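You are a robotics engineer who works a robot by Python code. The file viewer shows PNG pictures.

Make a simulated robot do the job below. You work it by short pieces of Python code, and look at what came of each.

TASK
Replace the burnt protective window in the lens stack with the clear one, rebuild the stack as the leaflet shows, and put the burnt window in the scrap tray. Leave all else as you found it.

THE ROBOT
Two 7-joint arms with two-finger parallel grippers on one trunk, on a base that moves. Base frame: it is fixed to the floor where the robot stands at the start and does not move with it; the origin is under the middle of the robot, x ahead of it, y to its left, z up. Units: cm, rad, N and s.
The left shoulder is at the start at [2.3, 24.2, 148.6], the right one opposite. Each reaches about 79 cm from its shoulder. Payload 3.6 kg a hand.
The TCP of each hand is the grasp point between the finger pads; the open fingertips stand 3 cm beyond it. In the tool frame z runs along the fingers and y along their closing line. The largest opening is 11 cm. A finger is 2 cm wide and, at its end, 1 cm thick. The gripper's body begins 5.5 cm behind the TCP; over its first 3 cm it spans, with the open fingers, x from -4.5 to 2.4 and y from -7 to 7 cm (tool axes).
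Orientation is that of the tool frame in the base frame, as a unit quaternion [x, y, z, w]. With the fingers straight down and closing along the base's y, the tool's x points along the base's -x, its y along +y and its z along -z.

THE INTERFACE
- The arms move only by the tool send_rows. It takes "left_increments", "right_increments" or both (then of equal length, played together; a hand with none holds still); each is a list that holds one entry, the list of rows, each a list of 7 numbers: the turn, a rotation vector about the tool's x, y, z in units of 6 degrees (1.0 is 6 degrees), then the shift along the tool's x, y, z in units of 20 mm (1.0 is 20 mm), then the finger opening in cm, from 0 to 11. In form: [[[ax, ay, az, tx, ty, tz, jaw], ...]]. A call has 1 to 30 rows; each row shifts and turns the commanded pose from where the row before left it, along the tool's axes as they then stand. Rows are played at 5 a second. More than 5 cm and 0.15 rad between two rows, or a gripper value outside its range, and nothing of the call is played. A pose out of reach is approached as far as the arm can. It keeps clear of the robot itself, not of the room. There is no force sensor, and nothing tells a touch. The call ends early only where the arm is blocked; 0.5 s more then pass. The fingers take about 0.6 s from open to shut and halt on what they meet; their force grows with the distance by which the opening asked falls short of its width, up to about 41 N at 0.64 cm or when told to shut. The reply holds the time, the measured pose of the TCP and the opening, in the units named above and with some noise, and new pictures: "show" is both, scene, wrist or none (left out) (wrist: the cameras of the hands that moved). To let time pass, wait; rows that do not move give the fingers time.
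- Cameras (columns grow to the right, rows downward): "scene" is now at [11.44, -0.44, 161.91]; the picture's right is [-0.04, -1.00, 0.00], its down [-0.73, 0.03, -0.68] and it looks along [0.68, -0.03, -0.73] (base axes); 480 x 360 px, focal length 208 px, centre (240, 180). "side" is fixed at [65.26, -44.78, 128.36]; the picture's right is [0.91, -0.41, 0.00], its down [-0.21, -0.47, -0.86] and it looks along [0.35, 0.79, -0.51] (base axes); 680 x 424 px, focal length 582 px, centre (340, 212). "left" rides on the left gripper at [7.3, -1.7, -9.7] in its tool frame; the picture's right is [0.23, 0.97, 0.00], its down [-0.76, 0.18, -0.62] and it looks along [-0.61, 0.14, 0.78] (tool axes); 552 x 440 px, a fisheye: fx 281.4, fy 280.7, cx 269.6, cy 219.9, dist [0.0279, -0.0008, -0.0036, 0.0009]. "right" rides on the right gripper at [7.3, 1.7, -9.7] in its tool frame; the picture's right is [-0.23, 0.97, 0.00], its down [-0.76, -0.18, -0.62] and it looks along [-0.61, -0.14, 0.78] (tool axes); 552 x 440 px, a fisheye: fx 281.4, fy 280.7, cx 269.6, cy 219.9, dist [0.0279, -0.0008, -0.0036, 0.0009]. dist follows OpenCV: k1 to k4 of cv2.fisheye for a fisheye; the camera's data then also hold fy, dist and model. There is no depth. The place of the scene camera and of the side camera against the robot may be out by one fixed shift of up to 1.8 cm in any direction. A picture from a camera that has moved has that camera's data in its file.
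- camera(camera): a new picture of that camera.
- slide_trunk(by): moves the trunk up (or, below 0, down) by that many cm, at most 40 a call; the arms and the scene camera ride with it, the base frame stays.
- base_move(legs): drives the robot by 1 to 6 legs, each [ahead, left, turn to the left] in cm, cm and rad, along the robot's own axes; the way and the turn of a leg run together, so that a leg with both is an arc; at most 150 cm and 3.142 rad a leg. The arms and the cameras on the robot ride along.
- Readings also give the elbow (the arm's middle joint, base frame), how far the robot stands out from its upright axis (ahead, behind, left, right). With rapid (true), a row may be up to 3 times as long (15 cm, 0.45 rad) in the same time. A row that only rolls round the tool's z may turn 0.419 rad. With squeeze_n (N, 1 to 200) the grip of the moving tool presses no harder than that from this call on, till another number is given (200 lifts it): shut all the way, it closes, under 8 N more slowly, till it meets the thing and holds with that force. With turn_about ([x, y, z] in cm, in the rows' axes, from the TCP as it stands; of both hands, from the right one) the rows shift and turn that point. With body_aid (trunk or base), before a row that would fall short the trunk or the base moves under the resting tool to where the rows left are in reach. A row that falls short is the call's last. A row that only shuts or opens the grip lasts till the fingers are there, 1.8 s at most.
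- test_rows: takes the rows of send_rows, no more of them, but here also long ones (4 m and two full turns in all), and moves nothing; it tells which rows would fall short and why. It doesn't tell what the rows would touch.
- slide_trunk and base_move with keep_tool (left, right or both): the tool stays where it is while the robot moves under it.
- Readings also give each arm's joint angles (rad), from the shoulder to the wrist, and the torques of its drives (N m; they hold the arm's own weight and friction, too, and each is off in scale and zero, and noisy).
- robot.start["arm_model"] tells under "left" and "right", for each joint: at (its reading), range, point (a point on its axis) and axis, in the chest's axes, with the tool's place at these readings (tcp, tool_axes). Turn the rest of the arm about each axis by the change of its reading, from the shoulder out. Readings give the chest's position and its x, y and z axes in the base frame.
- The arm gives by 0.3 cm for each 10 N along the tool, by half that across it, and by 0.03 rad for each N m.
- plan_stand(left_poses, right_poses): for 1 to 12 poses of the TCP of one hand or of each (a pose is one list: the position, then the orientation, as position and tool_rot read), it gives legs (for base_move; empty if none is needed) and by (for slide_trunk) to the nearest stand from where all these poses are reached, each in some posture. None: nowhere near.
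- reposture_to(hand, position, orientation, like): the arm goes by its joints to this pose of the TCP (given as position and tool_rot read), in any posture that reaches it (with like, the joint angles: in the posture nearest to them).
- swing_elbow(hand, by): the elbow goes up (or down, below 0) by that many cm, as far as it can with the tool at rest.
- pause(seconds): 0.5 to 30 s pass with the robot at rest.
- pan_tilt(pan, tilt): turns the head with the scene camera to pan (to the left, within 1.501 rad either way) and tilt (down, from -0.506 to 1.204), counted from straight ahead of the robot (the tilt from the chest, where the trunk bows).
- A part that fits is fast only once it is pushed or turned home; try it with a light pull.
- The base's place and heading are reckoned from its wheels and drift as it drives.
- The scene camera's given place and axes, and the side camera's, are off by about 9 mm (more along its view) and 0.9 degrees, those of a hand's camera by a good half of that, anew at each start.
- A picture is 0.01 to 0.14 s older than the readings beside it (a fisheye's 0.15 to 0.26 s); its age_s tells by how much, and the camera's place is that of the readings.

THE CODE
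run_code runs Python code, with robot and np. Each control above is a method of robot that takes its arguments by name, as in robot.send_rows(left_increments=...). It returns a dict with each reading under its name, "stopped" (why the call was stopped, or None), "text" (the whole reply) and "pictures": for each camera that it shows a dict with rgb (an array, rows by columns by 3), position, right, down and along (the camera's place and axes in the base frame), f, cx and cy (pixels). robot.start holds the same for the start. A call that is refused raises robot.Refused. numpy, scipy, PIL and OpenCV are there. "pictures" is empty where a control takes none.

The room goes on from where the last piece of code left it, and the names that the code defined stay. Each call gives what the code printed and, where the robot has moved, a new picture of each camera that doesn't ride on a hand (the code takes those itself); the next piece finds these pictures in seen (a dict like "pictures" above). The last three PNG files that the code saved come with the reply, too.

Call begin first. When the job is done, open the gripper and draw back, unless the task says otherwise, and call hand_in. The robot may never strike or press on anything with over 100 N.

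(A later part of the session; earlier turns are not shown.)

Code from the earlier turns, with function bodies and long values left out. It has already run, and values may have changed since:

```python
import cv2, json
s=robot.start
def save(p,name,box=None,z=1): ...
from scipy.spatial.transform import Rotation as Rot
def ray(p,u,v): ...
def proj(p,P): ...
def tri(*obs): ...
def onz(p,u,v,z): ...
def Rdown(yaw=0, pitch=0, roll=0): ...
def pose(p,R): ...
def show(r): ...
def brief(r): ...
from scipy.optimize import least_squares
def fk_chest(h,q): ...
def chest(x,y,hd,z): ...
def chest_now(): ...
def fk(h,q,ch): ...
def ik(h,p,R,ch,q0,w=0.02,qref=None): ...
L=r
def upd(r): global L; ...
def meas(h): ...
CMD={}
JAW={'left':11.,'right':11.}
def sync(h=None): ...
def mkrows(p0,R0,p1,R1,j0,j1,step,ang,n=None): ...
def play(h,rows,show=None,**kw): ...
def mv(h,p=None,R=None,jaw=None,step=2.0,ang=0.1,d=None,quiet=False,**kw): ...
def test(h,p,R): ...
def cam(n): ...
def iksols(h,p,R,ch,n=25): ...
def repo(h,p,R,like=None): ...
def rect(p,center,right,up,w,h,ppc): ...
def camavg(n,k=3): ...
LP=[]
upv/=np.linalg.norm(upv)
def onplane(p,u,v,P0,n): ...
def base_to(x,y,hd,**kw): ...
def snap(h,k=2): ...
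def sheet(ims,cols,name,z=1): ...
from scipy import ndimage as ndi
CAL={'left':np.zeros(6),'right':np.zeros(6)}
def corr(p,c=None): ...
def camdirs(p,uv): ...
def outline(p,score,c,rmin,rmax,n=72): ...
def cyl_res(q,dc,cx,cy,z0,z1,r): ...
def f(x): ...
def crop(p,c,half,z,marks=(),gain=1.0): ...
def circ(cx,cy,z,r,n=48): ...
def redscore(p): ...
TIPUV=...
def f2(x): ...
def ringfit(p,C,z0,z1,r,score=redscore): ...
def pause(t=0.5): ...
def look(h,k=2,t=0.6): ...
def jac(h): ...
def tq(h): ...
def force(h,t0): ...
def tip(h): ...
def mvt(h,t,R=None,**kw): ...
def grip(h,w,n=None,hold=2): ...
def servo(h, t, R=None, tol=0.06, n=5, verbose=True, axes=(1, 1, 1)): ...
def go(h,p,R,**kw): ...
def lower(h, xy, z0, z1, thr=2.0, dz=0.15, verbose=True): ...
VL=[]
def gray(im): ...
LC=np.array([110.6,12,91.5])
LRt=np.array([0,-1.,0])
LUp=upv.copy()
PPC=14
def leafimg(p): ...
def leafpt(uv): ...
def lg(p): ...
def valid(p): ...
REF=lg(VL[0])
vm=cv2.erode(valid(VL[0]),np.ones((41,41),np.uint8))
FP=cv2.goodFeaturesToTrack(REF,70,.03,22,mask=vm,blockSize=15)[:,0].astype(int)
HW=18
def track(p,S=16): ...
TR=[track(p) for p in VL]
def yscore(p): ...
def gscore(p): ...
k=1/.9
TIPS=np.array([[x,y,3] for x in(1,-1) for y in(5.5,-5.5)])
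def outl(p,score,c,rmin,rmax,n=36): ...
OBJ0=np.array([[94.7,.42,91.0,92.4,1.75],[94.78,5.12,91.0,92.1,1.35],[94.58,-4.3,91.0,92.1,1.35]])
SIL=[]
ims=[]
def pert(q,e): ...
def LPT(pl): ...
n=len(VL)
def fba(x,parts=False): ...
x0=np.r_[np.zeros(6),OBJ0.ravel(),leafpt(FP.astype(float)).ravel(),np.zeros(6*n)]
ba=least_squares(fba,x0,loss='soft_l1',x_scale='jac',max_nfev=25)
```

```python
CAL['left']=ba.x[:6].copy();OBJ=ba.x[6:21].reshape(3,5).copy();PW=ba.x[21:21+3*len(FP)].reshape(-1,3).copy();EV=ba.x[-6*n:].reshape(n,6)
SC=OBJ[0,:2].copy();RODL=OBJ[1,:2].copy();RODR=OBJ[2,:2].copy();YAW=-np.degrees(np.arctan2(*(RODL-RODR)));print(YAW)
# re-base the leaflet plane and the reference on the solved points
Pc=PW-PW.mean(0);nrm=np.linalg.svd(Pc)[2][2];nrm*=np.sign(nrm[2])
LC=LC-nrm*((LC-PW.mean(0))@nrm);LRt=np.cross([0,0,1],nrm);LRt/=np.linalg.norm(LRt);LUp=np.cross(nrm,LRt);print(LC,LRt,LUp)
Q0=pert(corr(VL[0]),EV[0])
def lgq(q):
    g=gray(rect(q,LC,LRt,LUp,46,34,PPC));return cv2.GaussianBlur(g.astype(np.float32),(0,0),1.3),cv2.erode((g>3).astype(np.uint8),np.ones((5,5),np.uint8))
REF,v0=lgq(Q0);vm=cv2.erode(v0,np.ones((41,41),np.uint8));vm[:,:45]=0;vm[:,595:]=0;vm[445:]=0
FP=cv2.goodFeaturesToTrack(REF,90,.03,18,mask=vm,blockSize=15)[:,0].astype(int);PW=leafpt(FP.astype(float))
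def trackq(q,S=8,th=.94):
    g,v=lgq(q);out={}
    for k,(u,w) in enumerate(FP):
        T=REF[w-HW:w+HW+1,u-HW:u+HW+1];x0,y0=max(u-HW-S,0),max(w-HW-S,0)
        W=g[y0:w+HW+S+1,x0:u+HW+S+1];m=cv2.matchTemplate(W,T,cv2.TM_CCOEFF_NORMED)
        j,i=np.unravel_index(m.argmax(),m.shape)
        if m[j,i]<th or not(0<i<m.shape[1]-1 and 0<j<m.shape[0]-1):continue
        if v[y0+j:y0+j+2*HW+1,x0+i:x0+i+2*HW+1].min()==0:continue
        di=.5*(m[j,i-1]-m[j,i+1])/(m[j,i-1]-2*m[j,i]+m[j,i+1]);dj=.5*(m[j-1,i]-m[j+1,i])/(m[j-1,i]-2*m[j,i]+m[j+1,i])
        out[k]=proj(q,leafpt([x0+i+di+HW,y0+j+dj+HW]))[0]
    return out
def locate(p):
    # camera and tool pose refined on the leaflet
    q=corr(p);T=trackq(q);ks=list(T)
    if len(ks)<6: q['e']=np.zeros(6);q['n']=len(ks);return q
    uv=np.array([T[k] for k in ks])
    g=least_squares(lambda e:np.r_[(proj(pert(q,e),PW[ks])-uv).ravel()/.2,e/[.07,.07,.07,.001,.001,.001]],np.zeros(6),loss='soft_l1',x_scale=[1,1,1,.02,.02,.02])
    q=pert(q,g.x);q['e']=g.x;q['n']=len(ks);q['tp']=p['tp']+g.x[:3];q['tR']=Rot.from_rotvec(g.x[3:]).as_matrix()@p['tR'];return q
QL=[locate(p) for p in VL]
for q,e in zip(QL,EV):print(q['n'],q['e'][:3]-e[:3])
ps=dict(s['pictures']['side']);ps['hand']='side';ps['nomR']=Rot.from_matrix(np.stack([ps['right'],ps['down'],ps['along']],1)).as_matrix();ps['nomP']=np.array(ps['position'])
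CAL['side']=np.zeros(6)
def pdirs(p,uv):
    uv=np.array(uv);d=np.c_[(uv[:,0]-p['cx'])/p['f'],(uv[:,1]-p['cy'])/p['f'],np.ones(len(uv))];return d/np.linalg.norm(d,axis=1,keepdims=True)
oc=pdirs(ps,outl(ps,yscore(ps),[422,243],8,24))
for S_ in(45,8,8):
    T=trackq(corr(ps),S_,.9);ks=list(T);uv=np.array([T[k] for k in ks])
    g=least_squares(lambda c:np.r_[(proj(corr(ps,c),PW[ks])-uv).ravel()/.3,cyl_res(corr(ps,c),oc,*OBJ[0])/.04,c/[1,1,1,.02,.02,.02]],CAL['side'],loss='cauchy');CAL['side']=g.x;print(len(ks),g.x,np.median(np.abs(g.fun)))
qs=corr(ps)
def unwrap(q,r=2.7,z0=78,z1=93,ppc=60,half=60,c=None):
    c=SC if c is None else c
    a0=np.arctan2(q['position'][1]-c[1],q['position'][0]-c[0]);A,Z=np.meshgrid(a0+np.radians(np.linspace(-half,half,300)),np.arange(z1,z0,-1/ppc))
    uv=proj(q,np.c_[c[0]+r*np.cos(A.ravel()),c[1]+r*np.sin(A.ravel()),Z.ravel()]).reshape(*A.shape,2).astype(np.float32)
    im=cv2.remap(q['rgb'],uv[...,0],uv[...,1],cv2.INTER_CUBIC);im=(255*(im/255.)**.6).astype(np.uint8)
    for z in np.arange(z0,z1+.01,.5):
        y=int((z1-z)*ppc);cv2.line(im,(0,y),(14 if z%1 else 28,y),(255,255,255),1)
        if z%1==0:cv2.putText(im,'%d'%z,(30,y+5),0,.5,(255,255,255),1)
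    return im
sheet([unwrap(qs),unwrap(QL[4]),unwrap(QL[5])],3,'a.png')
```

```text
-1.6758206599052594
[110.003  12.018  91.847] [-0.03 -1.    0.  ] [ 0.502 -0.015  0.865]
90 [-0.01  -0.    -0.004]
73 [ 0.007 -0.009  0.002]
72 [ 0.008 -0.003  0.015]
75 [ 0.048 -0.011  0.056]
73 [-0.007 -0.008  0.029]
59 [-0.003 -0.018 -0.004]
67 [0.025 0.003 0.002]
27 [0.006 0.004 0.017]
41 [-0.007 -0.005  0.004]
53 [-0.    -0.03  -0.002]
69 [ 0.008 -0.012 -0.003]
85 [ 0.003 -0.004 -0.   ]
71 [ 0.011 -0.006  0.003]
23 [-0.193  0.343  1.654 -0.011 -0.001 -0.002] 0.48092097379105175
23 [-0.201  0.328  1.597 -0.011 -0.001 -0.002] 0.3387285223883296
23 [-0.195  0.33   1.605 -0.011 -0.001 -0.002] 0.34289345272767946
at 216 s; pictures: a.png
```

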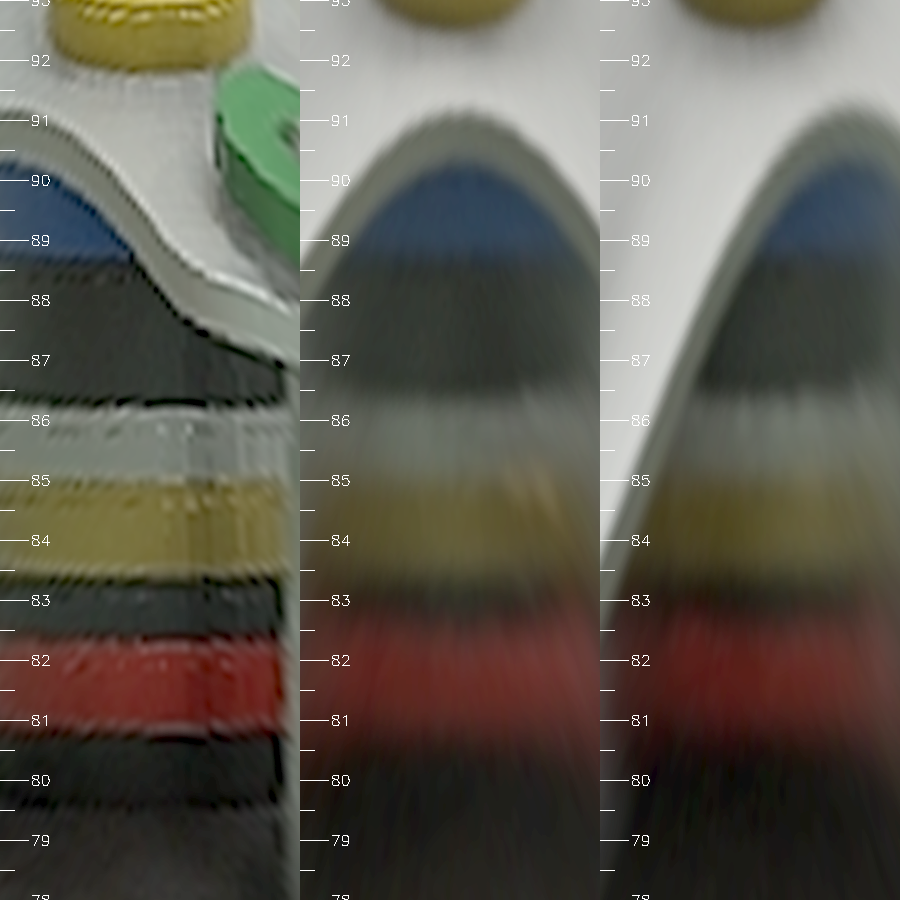

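```python
RV=Rdown(YAW,0,180);RP=Rdown(YAW,40,180)
ZB=dict(red=80.8,thin=82.28,gold=83.4,silver=85.05,tall=86.27,blue=88.7,plate=90.35,top=91.2)
side0=camavg('side',4)
def sideview(name='a.png',c=(420,290),half=110,z=4,marks=()):
    p=camavg('side',2);im=crop(p,c,half,z,marks,1.3)
    if name: save(im,name)
    return im
def objfit(p,ob,score,n=48,rr=(.55,1.5)):
    q=corr(p);P=[ob[0],ob[1],(ob[2]+ob[3])/2];c=proj(q,P)[0];R_=281*ob[4]/np.linalg.norm(q['position']-P)
    o_=outl(p,score(p),c,R_*rr[0],R_*rr[1],n);d=camdirs(p,o_)
    g=least_squares(lambda y:cyl_res(q,d,y[0],y[1],*ob[2:]),ob[:2],loss='cauchy',f_scale=.03)
    return g.x,float(np.median(np.abs(g.fun))),o_
go('left',[SC[0],SC[1],98],RV,jaw=4.3,step=2);print(L['left_joint angles'],L['left_elbow'])
servo('left',[SC[0],SC[1],93.2]);p=look('left');print(objfit(p,OBJ[0],yscore)[:2],SC)
sheet([crop(p,[270,190],110,4),sideview(None)],2,'a.png')
```

```text
left at [94.77  0.24 97.98] err [ 0.04 -0.07 -0.02] rot [-0.11   0.345 -0.157] w 4.26
[1.744, 0.654, -2.124, 1.653, 1.979, -1.271, -1.847] [77.86, 19.6, 130.39]
tip [94.738  0.29  93.25 ] err [ 0.008 -0.02   0.05 ] its 4
(array([94.758,  0.293]), 0.029668966331419466) [94.73  0.31]
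at 224 s; pictures: scene, side, a.png
```

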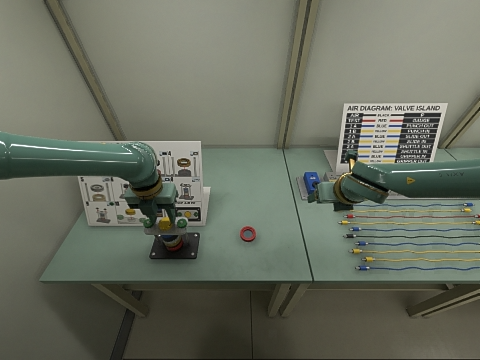

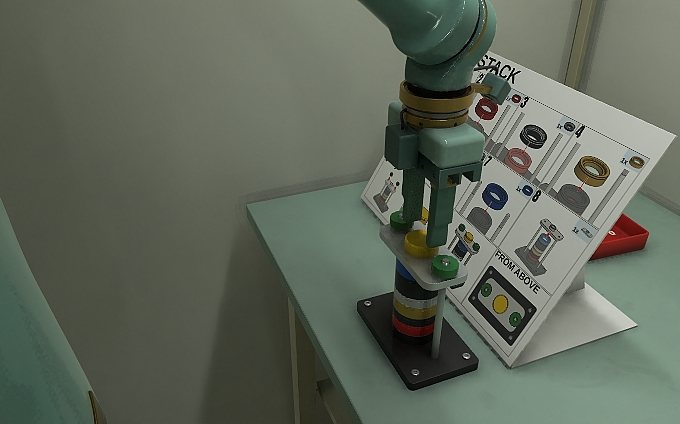

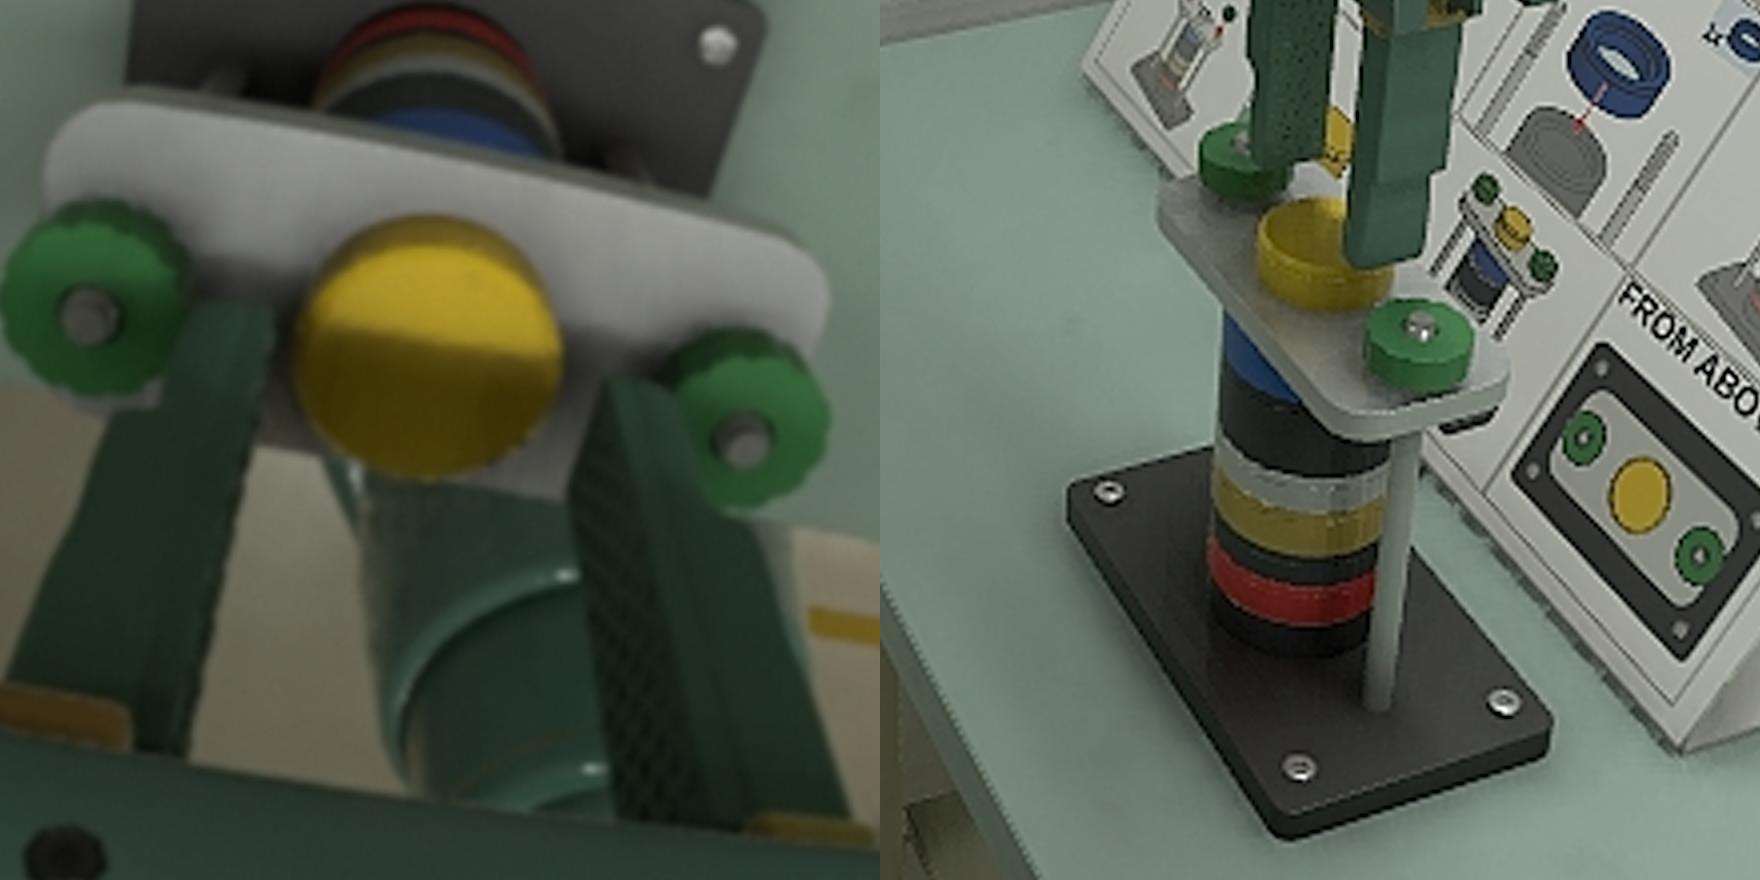

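```python
t_,lg_=lower('left',SC,91.9,90.9,thr=2.0,dz=.12)
ZPL=t_[2];print('plate top',ZPL)
servo('left',[SC[0],SC[1],ZPL+.2],tol=.07)
grip('left',0,15);pcap0=look('left');print(tip('left'));capgrip=tip('left').copy()
def lift(h,total,dz=.15,lim=12,verbose=True):
    t0=tq(h);log=[]
    for i in range(int(round(total/dz))):
        mv(h,d=[0,0,dz],quiet=True);pause();F=force(h,t0);log.append(np.r_[tip(h),F,L[h+'_grip_width']])
        if np.linalg.norm(F)>lim:print('force limit');break
    if verbose:print(np.array(log))
    return log
lift('left',1.5);p=look('left')
sheet([crop(p,[270,190],110,4),sideview(None)],2,'a.png')
```

```text
[[94.658  0.32  91.63   0.423 -0.998 -0.683]
 [94.668  0.24  91.63   0.395 -0.482 -0.332]
 [94.698  0.3   91.3    0.319 -0.728 -0.446]
 [94.798  0.27  91.22   0.351 -0.848 -0.267]
 [94.698  0.31  91.15   0.651 -1.099 -0.589]
 [94.738  0.38  91.07   0.882 -1.108 -0.526]
 [94.784  0.39  91.03   0.303 -0.482  2.126]]
plate top 91.03000599881824
tip [94.618  0.19  91.25 ] err [-0.112 -0.12   0.02 ] its 4
grip 3.77
[94.64  0.22 91.27]
[[94.8    0.254 91.19  -0.487 -0.098 -0.252  3.77 ]
 [94.724  0.33  91.37  -1.732  0.283  0.491  3.77 ]
 [94.67   0.22  91.58  -0.68   0.603  0.193  3.77 ]
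 [94.72   0.22  91.76  -0.695 -0.116  0.085  3.77 ]
 [94.74   0.29  91.84  -1.057  0.846  0.832  3.77 ]
 [94.69   0.28  92.12   0.009  0.15   0.614  3.77 ]
 [94.71   0.24  92.37   0.169 -0.182  0.18   3.77 ]
 [94.69   0.3   92.3   -0.246  0.356  0.323  3.77 ]
 [94.754  0.194 92.5   -0.031  0.096  0.237  3.77 ]
 [94.77   0.244 92.7   -0.653  0.714  0.928  3.77 ]]
at 252 s; pictures: scene, side, a.png
```

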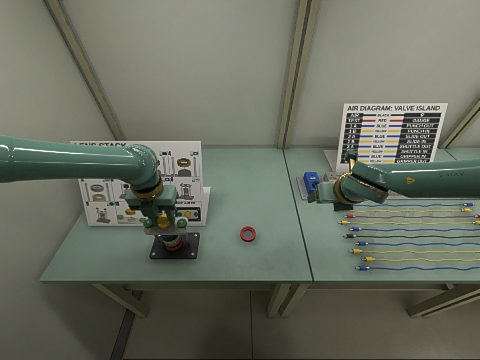

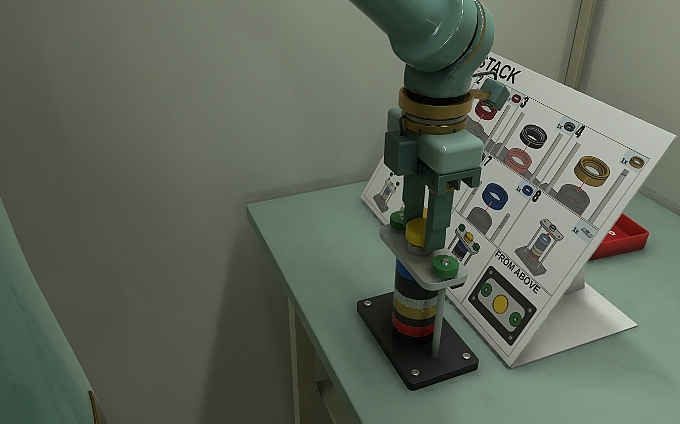

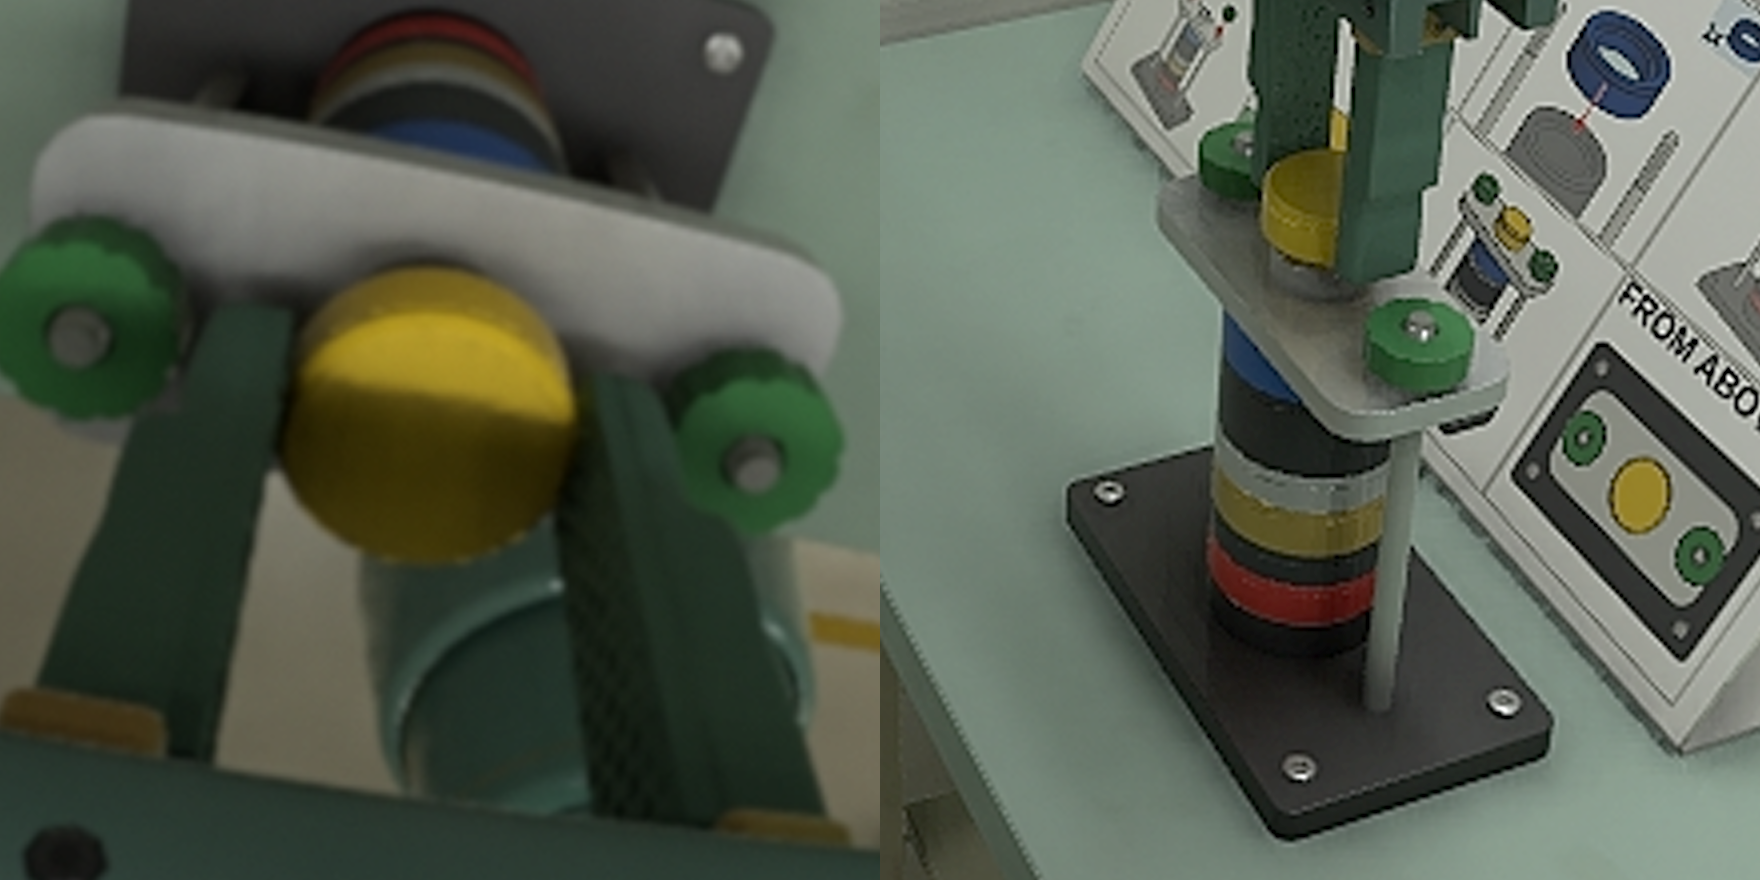

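```python
PARK={}
def setdown(h,name,xy,zexp,R,wopen,hover=None,up=4):
    hover=max(tip(h)[2],96.5) if hover is None else hover
    mvt(h,[*tip(h)[:2],hover],step=1.5,quiet=True)
    t=test(h,np.r_[xy,hover]-3*R[:,2],R)
    if not t.startswith('every'):raise Exception(t)
    mvt(h,[*xy,hover],R,step=2.5,quiet=True)
    t=test(h,np.r_[xy,zexp]-3*R[:,2],R)
    if not t.startswith('every'):raise Exception(t)
    mvt(h,[*xy,zexp+2],R,step=2.5,quiet=True)
    t_,lg_=lower(h,xy,zexp+.7,zexp-.5,thr=2.0,verbose=False);print('down at',t_,'F',lg_[-1][3:],'expected',round(zexp,2))
    if lg_[-1][5]<2.0: raise Exception('no touch')
    PARK[name]=(t_.copy(),R);grip(h,wopen);mv(h,d=[0,0,up],step=1.2,quiet=True)
    return look(h)
p=setdown('left','cap',[89,-24],78.0+capgrip[2]-91.05,RV,5.0)
save(p,'a.png',z=2);print(L['left_joint angles'],L['left_elbow'])
```

```text
down at [ 88.9   -23.976  78.04 ] F [0.372 0.555 2.887] expected 78.22
grip 5.06
[1.422, -0.054, -2.162, 1.232, 1.843, -1.121, -1.494] [81.45, -1.3, 120.72]
at 270 s; pictures: scene, side, a.png
```

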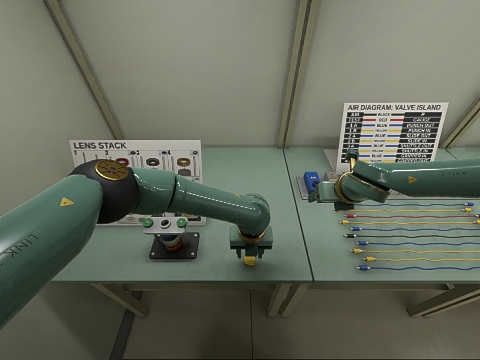

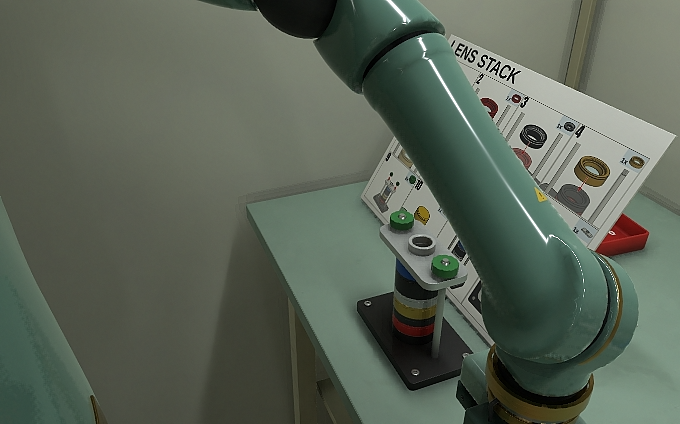

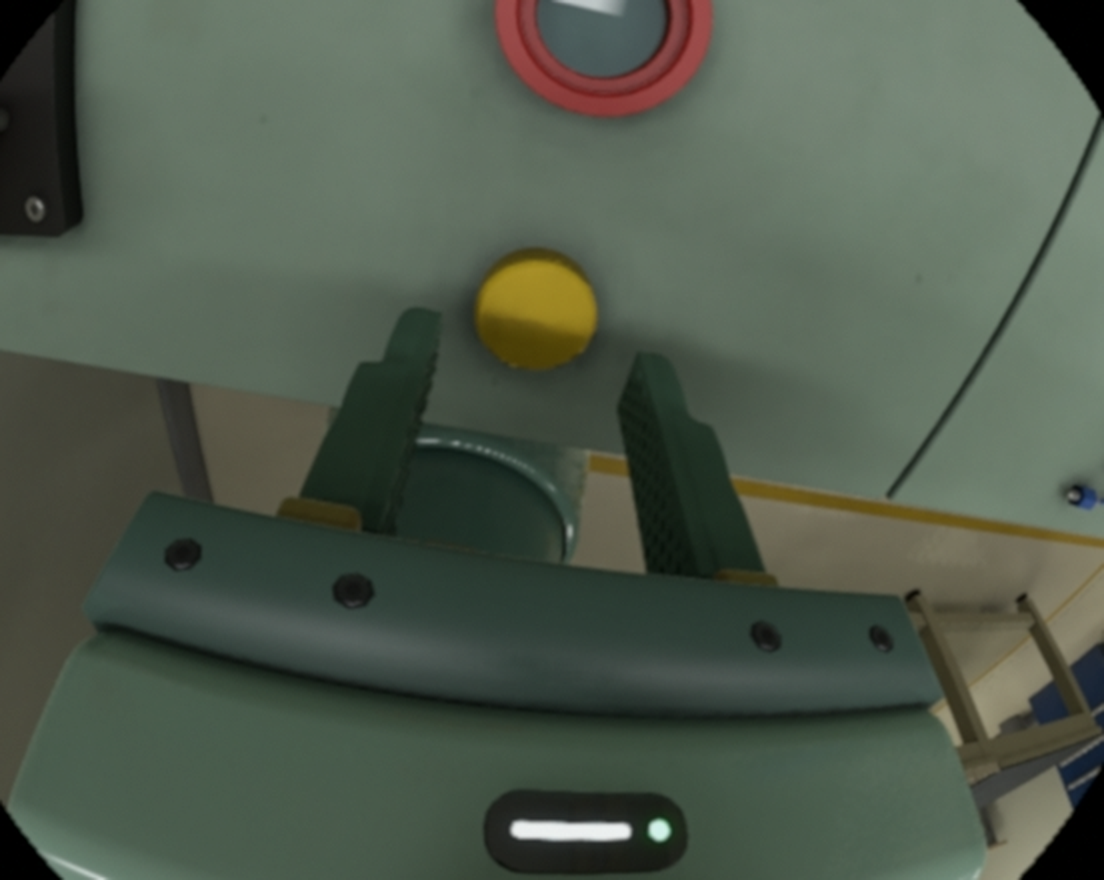

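```python
mvt('left',[89,-24,97],step=2.5,quiet=True)
def RVy(y): return Rdown(y,0,180)
mvt('left',[*RODR,97],RVy(-45),step=2.5,jaw=3.6);print(L['left_joint angles'],L['left_elbow'])
def rollrows(deg,dz=0,jaw=0,per=20):
    n=max(1,int(np.ceil(abs(deg)/per)));return [[0,0,float(-deg/n/6),0,0,float(-dz/n/2),float(jaw)]]*n
print(robot.test_rows(left_increments=[rollrows(300,0,3.6)])['text'])
servo('left',[*RODR,93.3]);p=look('left')
NUT=np.array([0,0,91.5,92.35,1.33])
print(objfit(p,np.r_[RODR,NUT[2:]],gscore)[:2],RODR)
sheet([crop(p,[270,190],70,6),sideview(None,(440,255),42,10)],2,'a.png')
```

```text
left at [ 94.47  -4.42 100.07] err [-0.119  0.012  0.07 ] rot [-0.274  0.237 -0.028] w 3.6
[1.681, 0.599, -1.955, 1.665, 1.986, -1.426, -2.45] [79.27, 17.98, 129.11]
every row is in reach
tip [94.618 -4.404 93.3  ] err [0.028 0.028 0.   ] its 2
(array([94.493, -4.46 ]), 0.020258693190115862) [94.589 -4.432]
at 278 s; pictures: scene, side, a.png
```

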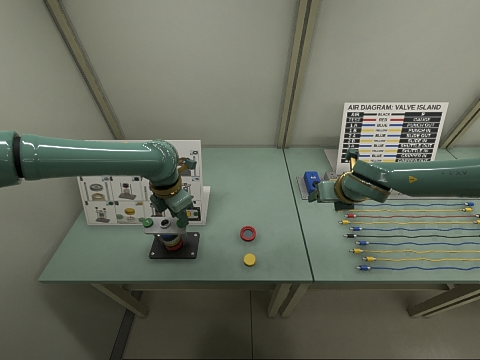

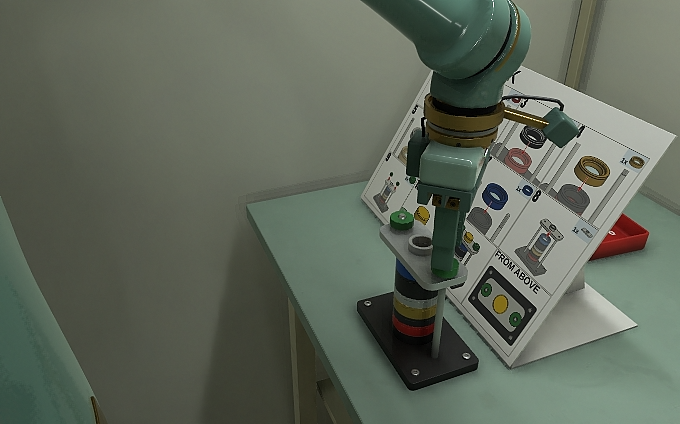

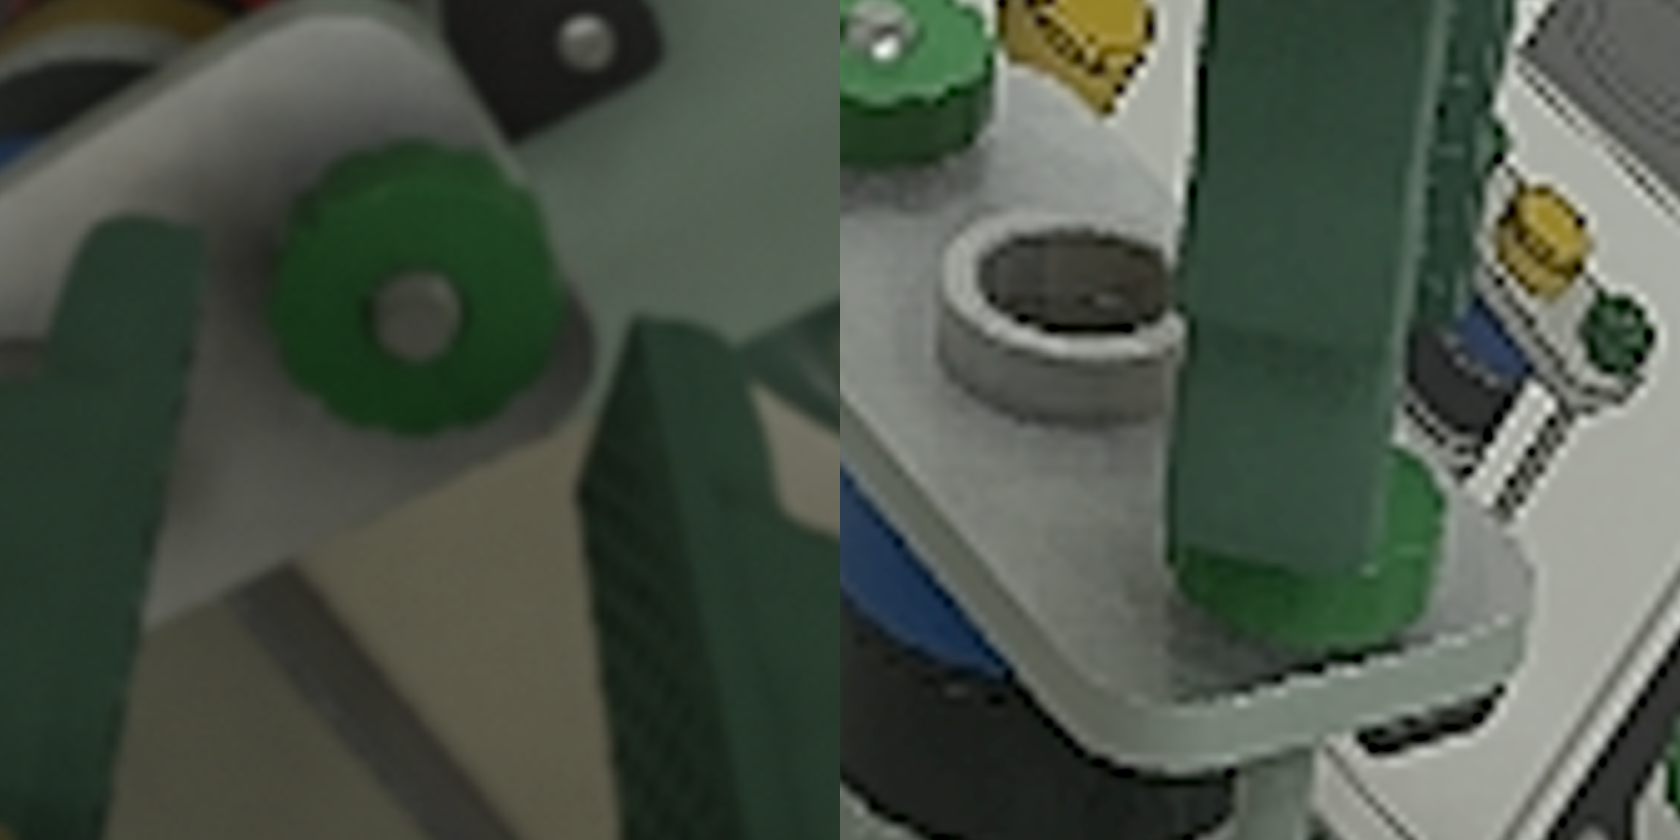

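```python
YW={'left':-45.}
def roll(deg,dz=0,jaw=None,per=20,**kw):
    j=JAW['left'] if jaw is None else jaw
    r=play('left',rollrows(deg,dz,j,per),**kw);JAW['left']=j
    p,R=CMD['left']
    if r['stopped']:sync('left')
    else:CMD['left']=(p-dz*R[:,2],R@Rot.from_euler('z',-deg,degrees=True).as_matrix())
    Rm=meas('left')[1];y=np.degrees(np.arctan2(Rm[1,0],Rm[0,0]));YW['left']+=deg;YW['left']+=(y-YW['left']+180)%360-180 if r['stopped'] else 0
    return r
ims=[];VN=[p]
for i in range(5):
    roll(60);p=look('left');VN.append(p);f_=objfit(p,np.r_[RODR,NUT[2:]],gscore)
    print(YW,tip('left'),f_[:2],L['left_joint angles'],tq('left')[6]);ims.append(crop(p,[270,190],70,4,[(f_[2],(255,0,0))]))
sheet(ims,3,'a.png')
```

```text
{'left': 15.0} [94.639 -4.388 93.23 ] (array([94.462, -4.703]), 0.027852957319591143) [1.723, 0.527, -2.131, 1.621, 1.967, -1.232, -1.47] 0.01
{'left': 75.0} [94.586 -4.425 93.38 ] (array([94.612, -4.414]), 0.04493008852180569) [1.752, 0.494, -2.204, 1.607, 1.983, -1.162, -0.449] 0.0
{'left': 135.0} [94.587 -4.442 93.39 ] (array([94.574, -4.529]), 0.037621780897301615) [1.737, 0.508, -2.168, 1.613, 1.972, -1.197, 0.613] 0.0
{'left': 195.0} [94.554 -4.431 93.33 ] (array([94.505, -4.642]), 0.027800390575682954) [1.756, 0.497, -2.197, 1.613, 1.986, -1.173, 1.648] -0.01
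{'left': 255.0} [94.738 -4.461 93.27 ] (array([94.488, -4.541]), 0.019994034363553514) [1.796, 0.469, -2.265, 1.614, 2.007, -1.107, 2.672] -0.02
at 287 s; pictures: scene, side, a.png
```

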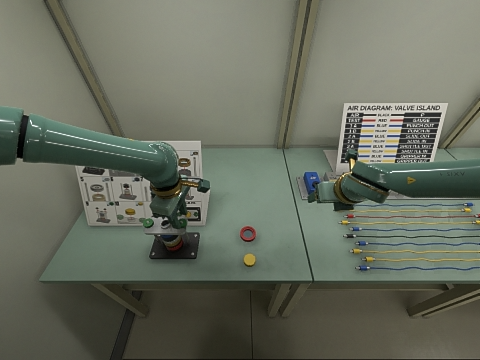

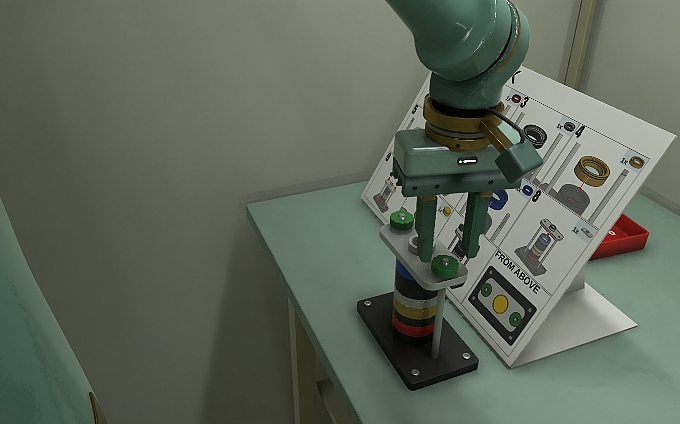

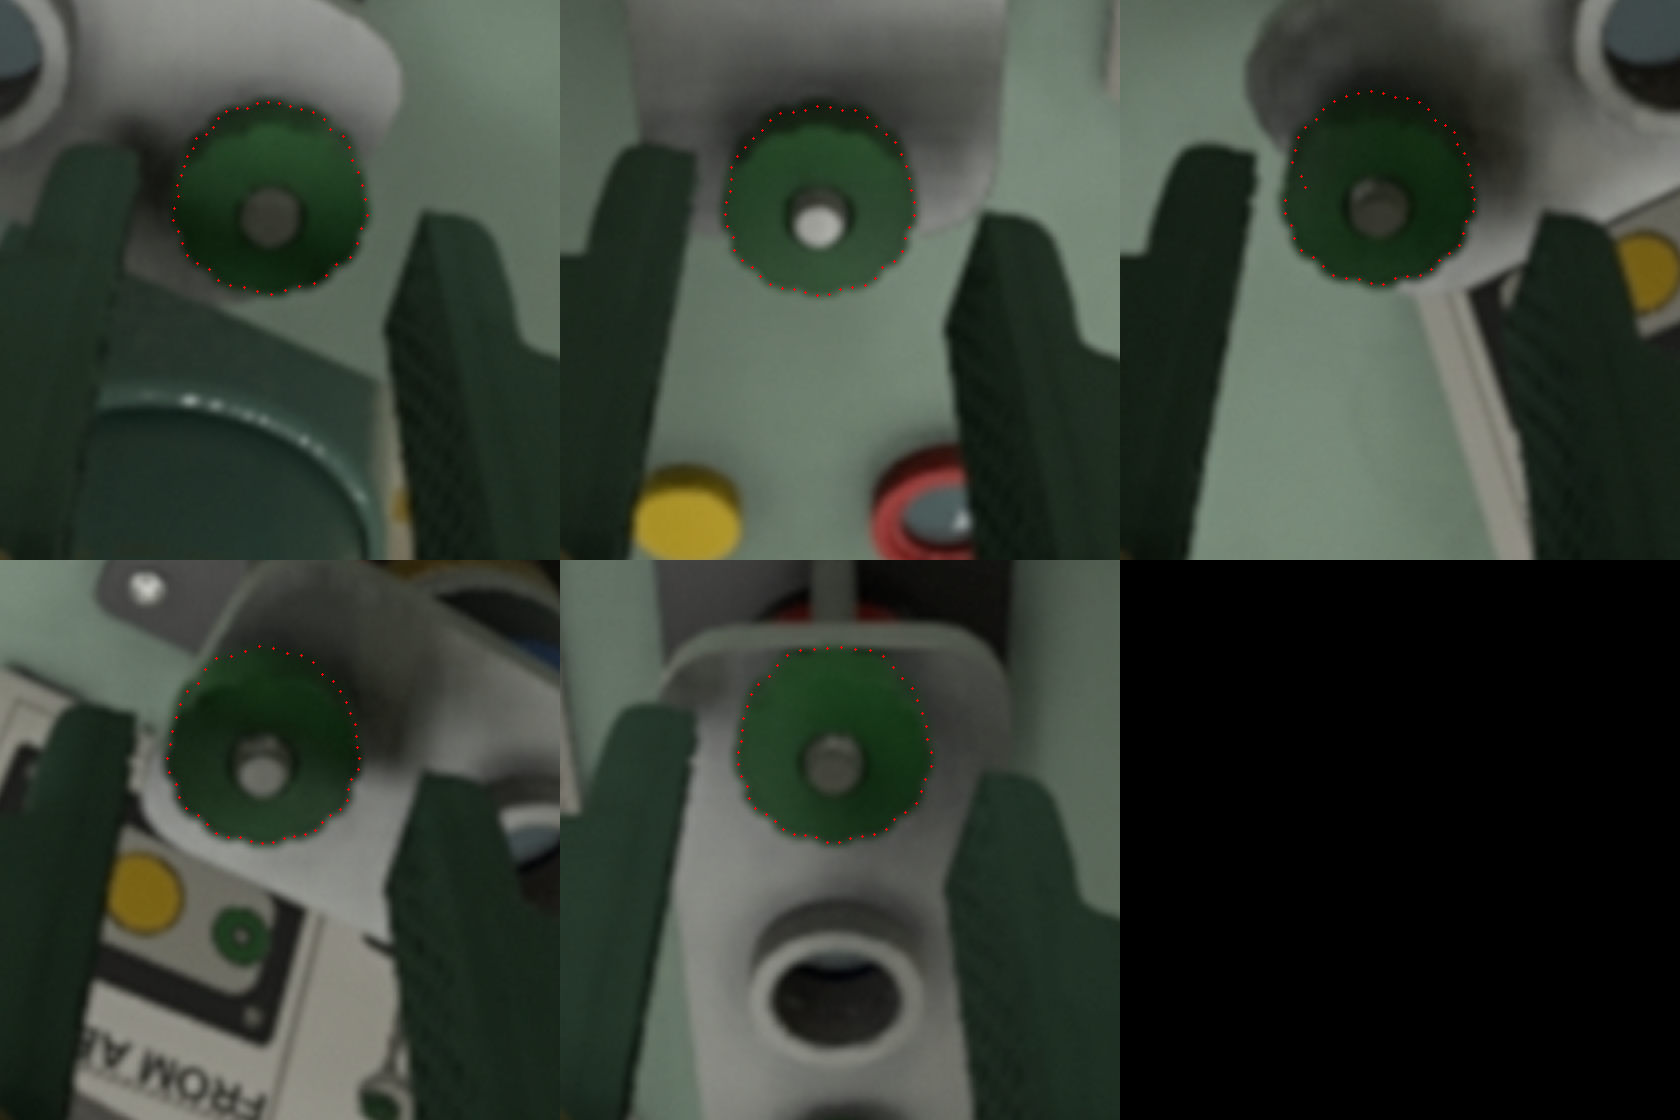

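```python
AXR=np.array([94.51,-4.54])
roll(-300,per=23);mvt('left',[*AXR,91.4],step=.7);pause();print(tip('left'))
t00=tq('left');grip('left',0,35);t0=tq('left');print('after grip',tip('left'),force('left',t00))
pn0=snap('left')
for d in [2]*8+[4]*4+[14,14,30,30,30,30]:
    roll(d);pause();Rm=meas('left')[1]
    print(YW['left'],round(np.degrees(np.arctan2(Rm[1,0],Rm[0,0])),1),'T7',tq('left')[6],tip('left'),force('left',t0),L['left_grip_width'])
pn1=snap('left');sheet([crop(pn0,[270,205],60,6,gain=1.5),crop(pn1,[270,205],60,6,gain=1.5)],2,'a.png')
```

```text
left at [94.48 -4.43 94.48] err [-0.03  0.11  0.08] rot [-0.062  0.15   0.227] w 3.6
[94.462 -4.433 91.48 ]
grip 2.61
after grip [94.472 -4.434 91.45 ] [1.017 3.366 2.577]
-43.0 -43.7 T7 0.4 [94.494 -4.449 91.44 ] [ 1.087 -1.181 -2.512] 2.63
-41.0 -41.9 T7 0.45 [94.499 -4.467 91.44 ] [ 0.875 -1.295 -2.354] 2.64
-39.0 -39.5 T7 0.36 [94.47  -4.441 91.44 ] [-1.38  -1.442 -2.006] 2.64
-37.0 -37.6 T7 0.35 [94.511 -4.475 91.44 ] [ 0.153 -0.995 -0.356] 2.66
-35.0 -35.5 T7 0.36 [94.506 -4.482 91.44 ] [-0.107 -0.155 -2.281] 2.68
-33.0 -33.6 T7 0.31 [94.483 -4.558 91.39 ] [-0.147 -0.074  0.345] 2.68
-31.0 -31.2 T7 0.28 [94.438 -4.547 91.39 ] [ 0.799 -0.723 -0.598] 2.68
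-29.0 -29.5 T7 0.18 [94.416 -4.523 91.39 ] [-0.17  -2.12   0.257] 2.68
-25.0 -25.1 T7 0.16 [94.354 -4.449 91.36 ] [-0.932 -1.819  0.187] 2.64
-21.0 -21.0 T7 0.04 [94.395 -4.473 91.36 ] [-2.048 -2.669 -0.594] 2.64
-17.0 -17.2 T7 0.18 [94.348 -4.468 91.36 ] [-4.217 -1.637  0.618] 2.62
-13.0 -13.6 T7 0.36 [94.298 -4.469 91.35 ] [-2.961 -2.765 -0.14 ] 2.61
1.0 0.7 T7 0.2 [94.488 -4.636 91.26 ] [-1.568 -2.314  1.177] 2.69
15.0 14.5 T7 0.25 [94.24  -4.593 91.34 ] [-3.145 -6.528 -0.729] 2.6
45.0 44.8 T7 0.29 [94.41  -4.749 91.33 ] [ 0.09  -6.699 -0.274] 2.63
75.0 74.9 T7 0.24 [94.581 -4.644 91.25 ] [-0.297 -4.236  0.745] 2.63
105.0 105.1 T7 0.23 [94.645 -4.524 91.36 ] [ 0.668 -2.503 -0.524] 2.64
135.0 135.0 T7 0.2 [94.519 -4.467 91.43 ] [-0.828 -0.231 -0.451] 2.63
at 312 s; pictures: scene, side, a.png
```

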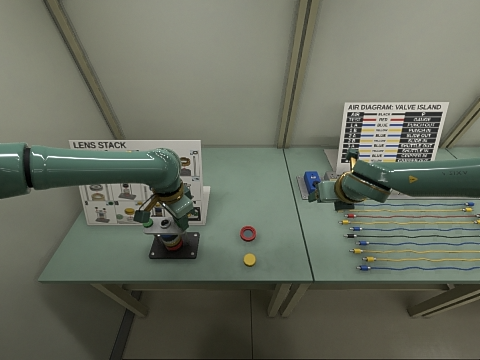

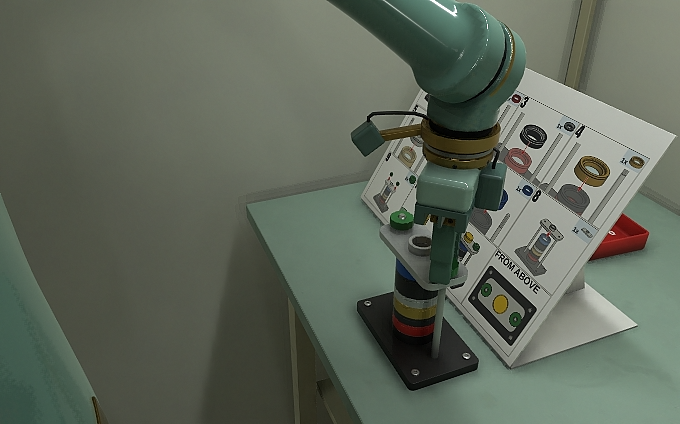

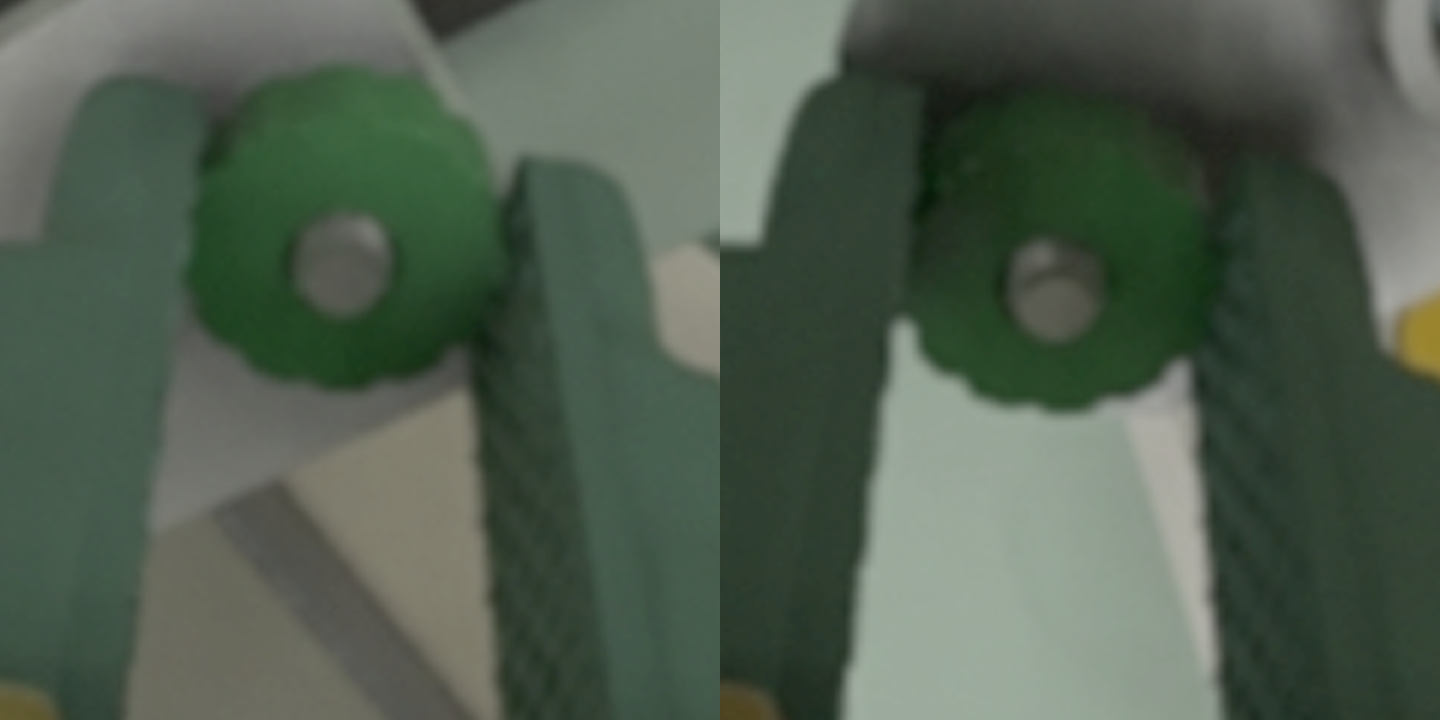

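```python
ims=[crop(pn1,[270,205],45,6,gain=1.8)]
for d in [6]*5:
    roll(d);a=tq('left')[6];pause();p=snap('left',3);ims.append(crop(p,[270,205],45,6,gain=1.8))
    print(YW['left'],'T7',a,tq('left')[6],tip('left'),L['left_grip_width'])
sheet(ims,3,'a.png')
```

```text
141.0 T7 0.41 0.37 [94.483 -4.458 91.41 ] 2.63
147.0 T7 0.39 0.3 [94.474 -4.468 91.42 ] 2.68
153.0 T7 0.28 0.24 [94.473 -4.478 91.42 ] 2.68
159.0 T7 0.2 0.17 [94.405 -4.473 91.42 ] 2.69
165.0 T7 0.14 0.14 [94.228 -4.538 91.25 ] 2.64
at 317 s; pictures: scene, side, a.png
```

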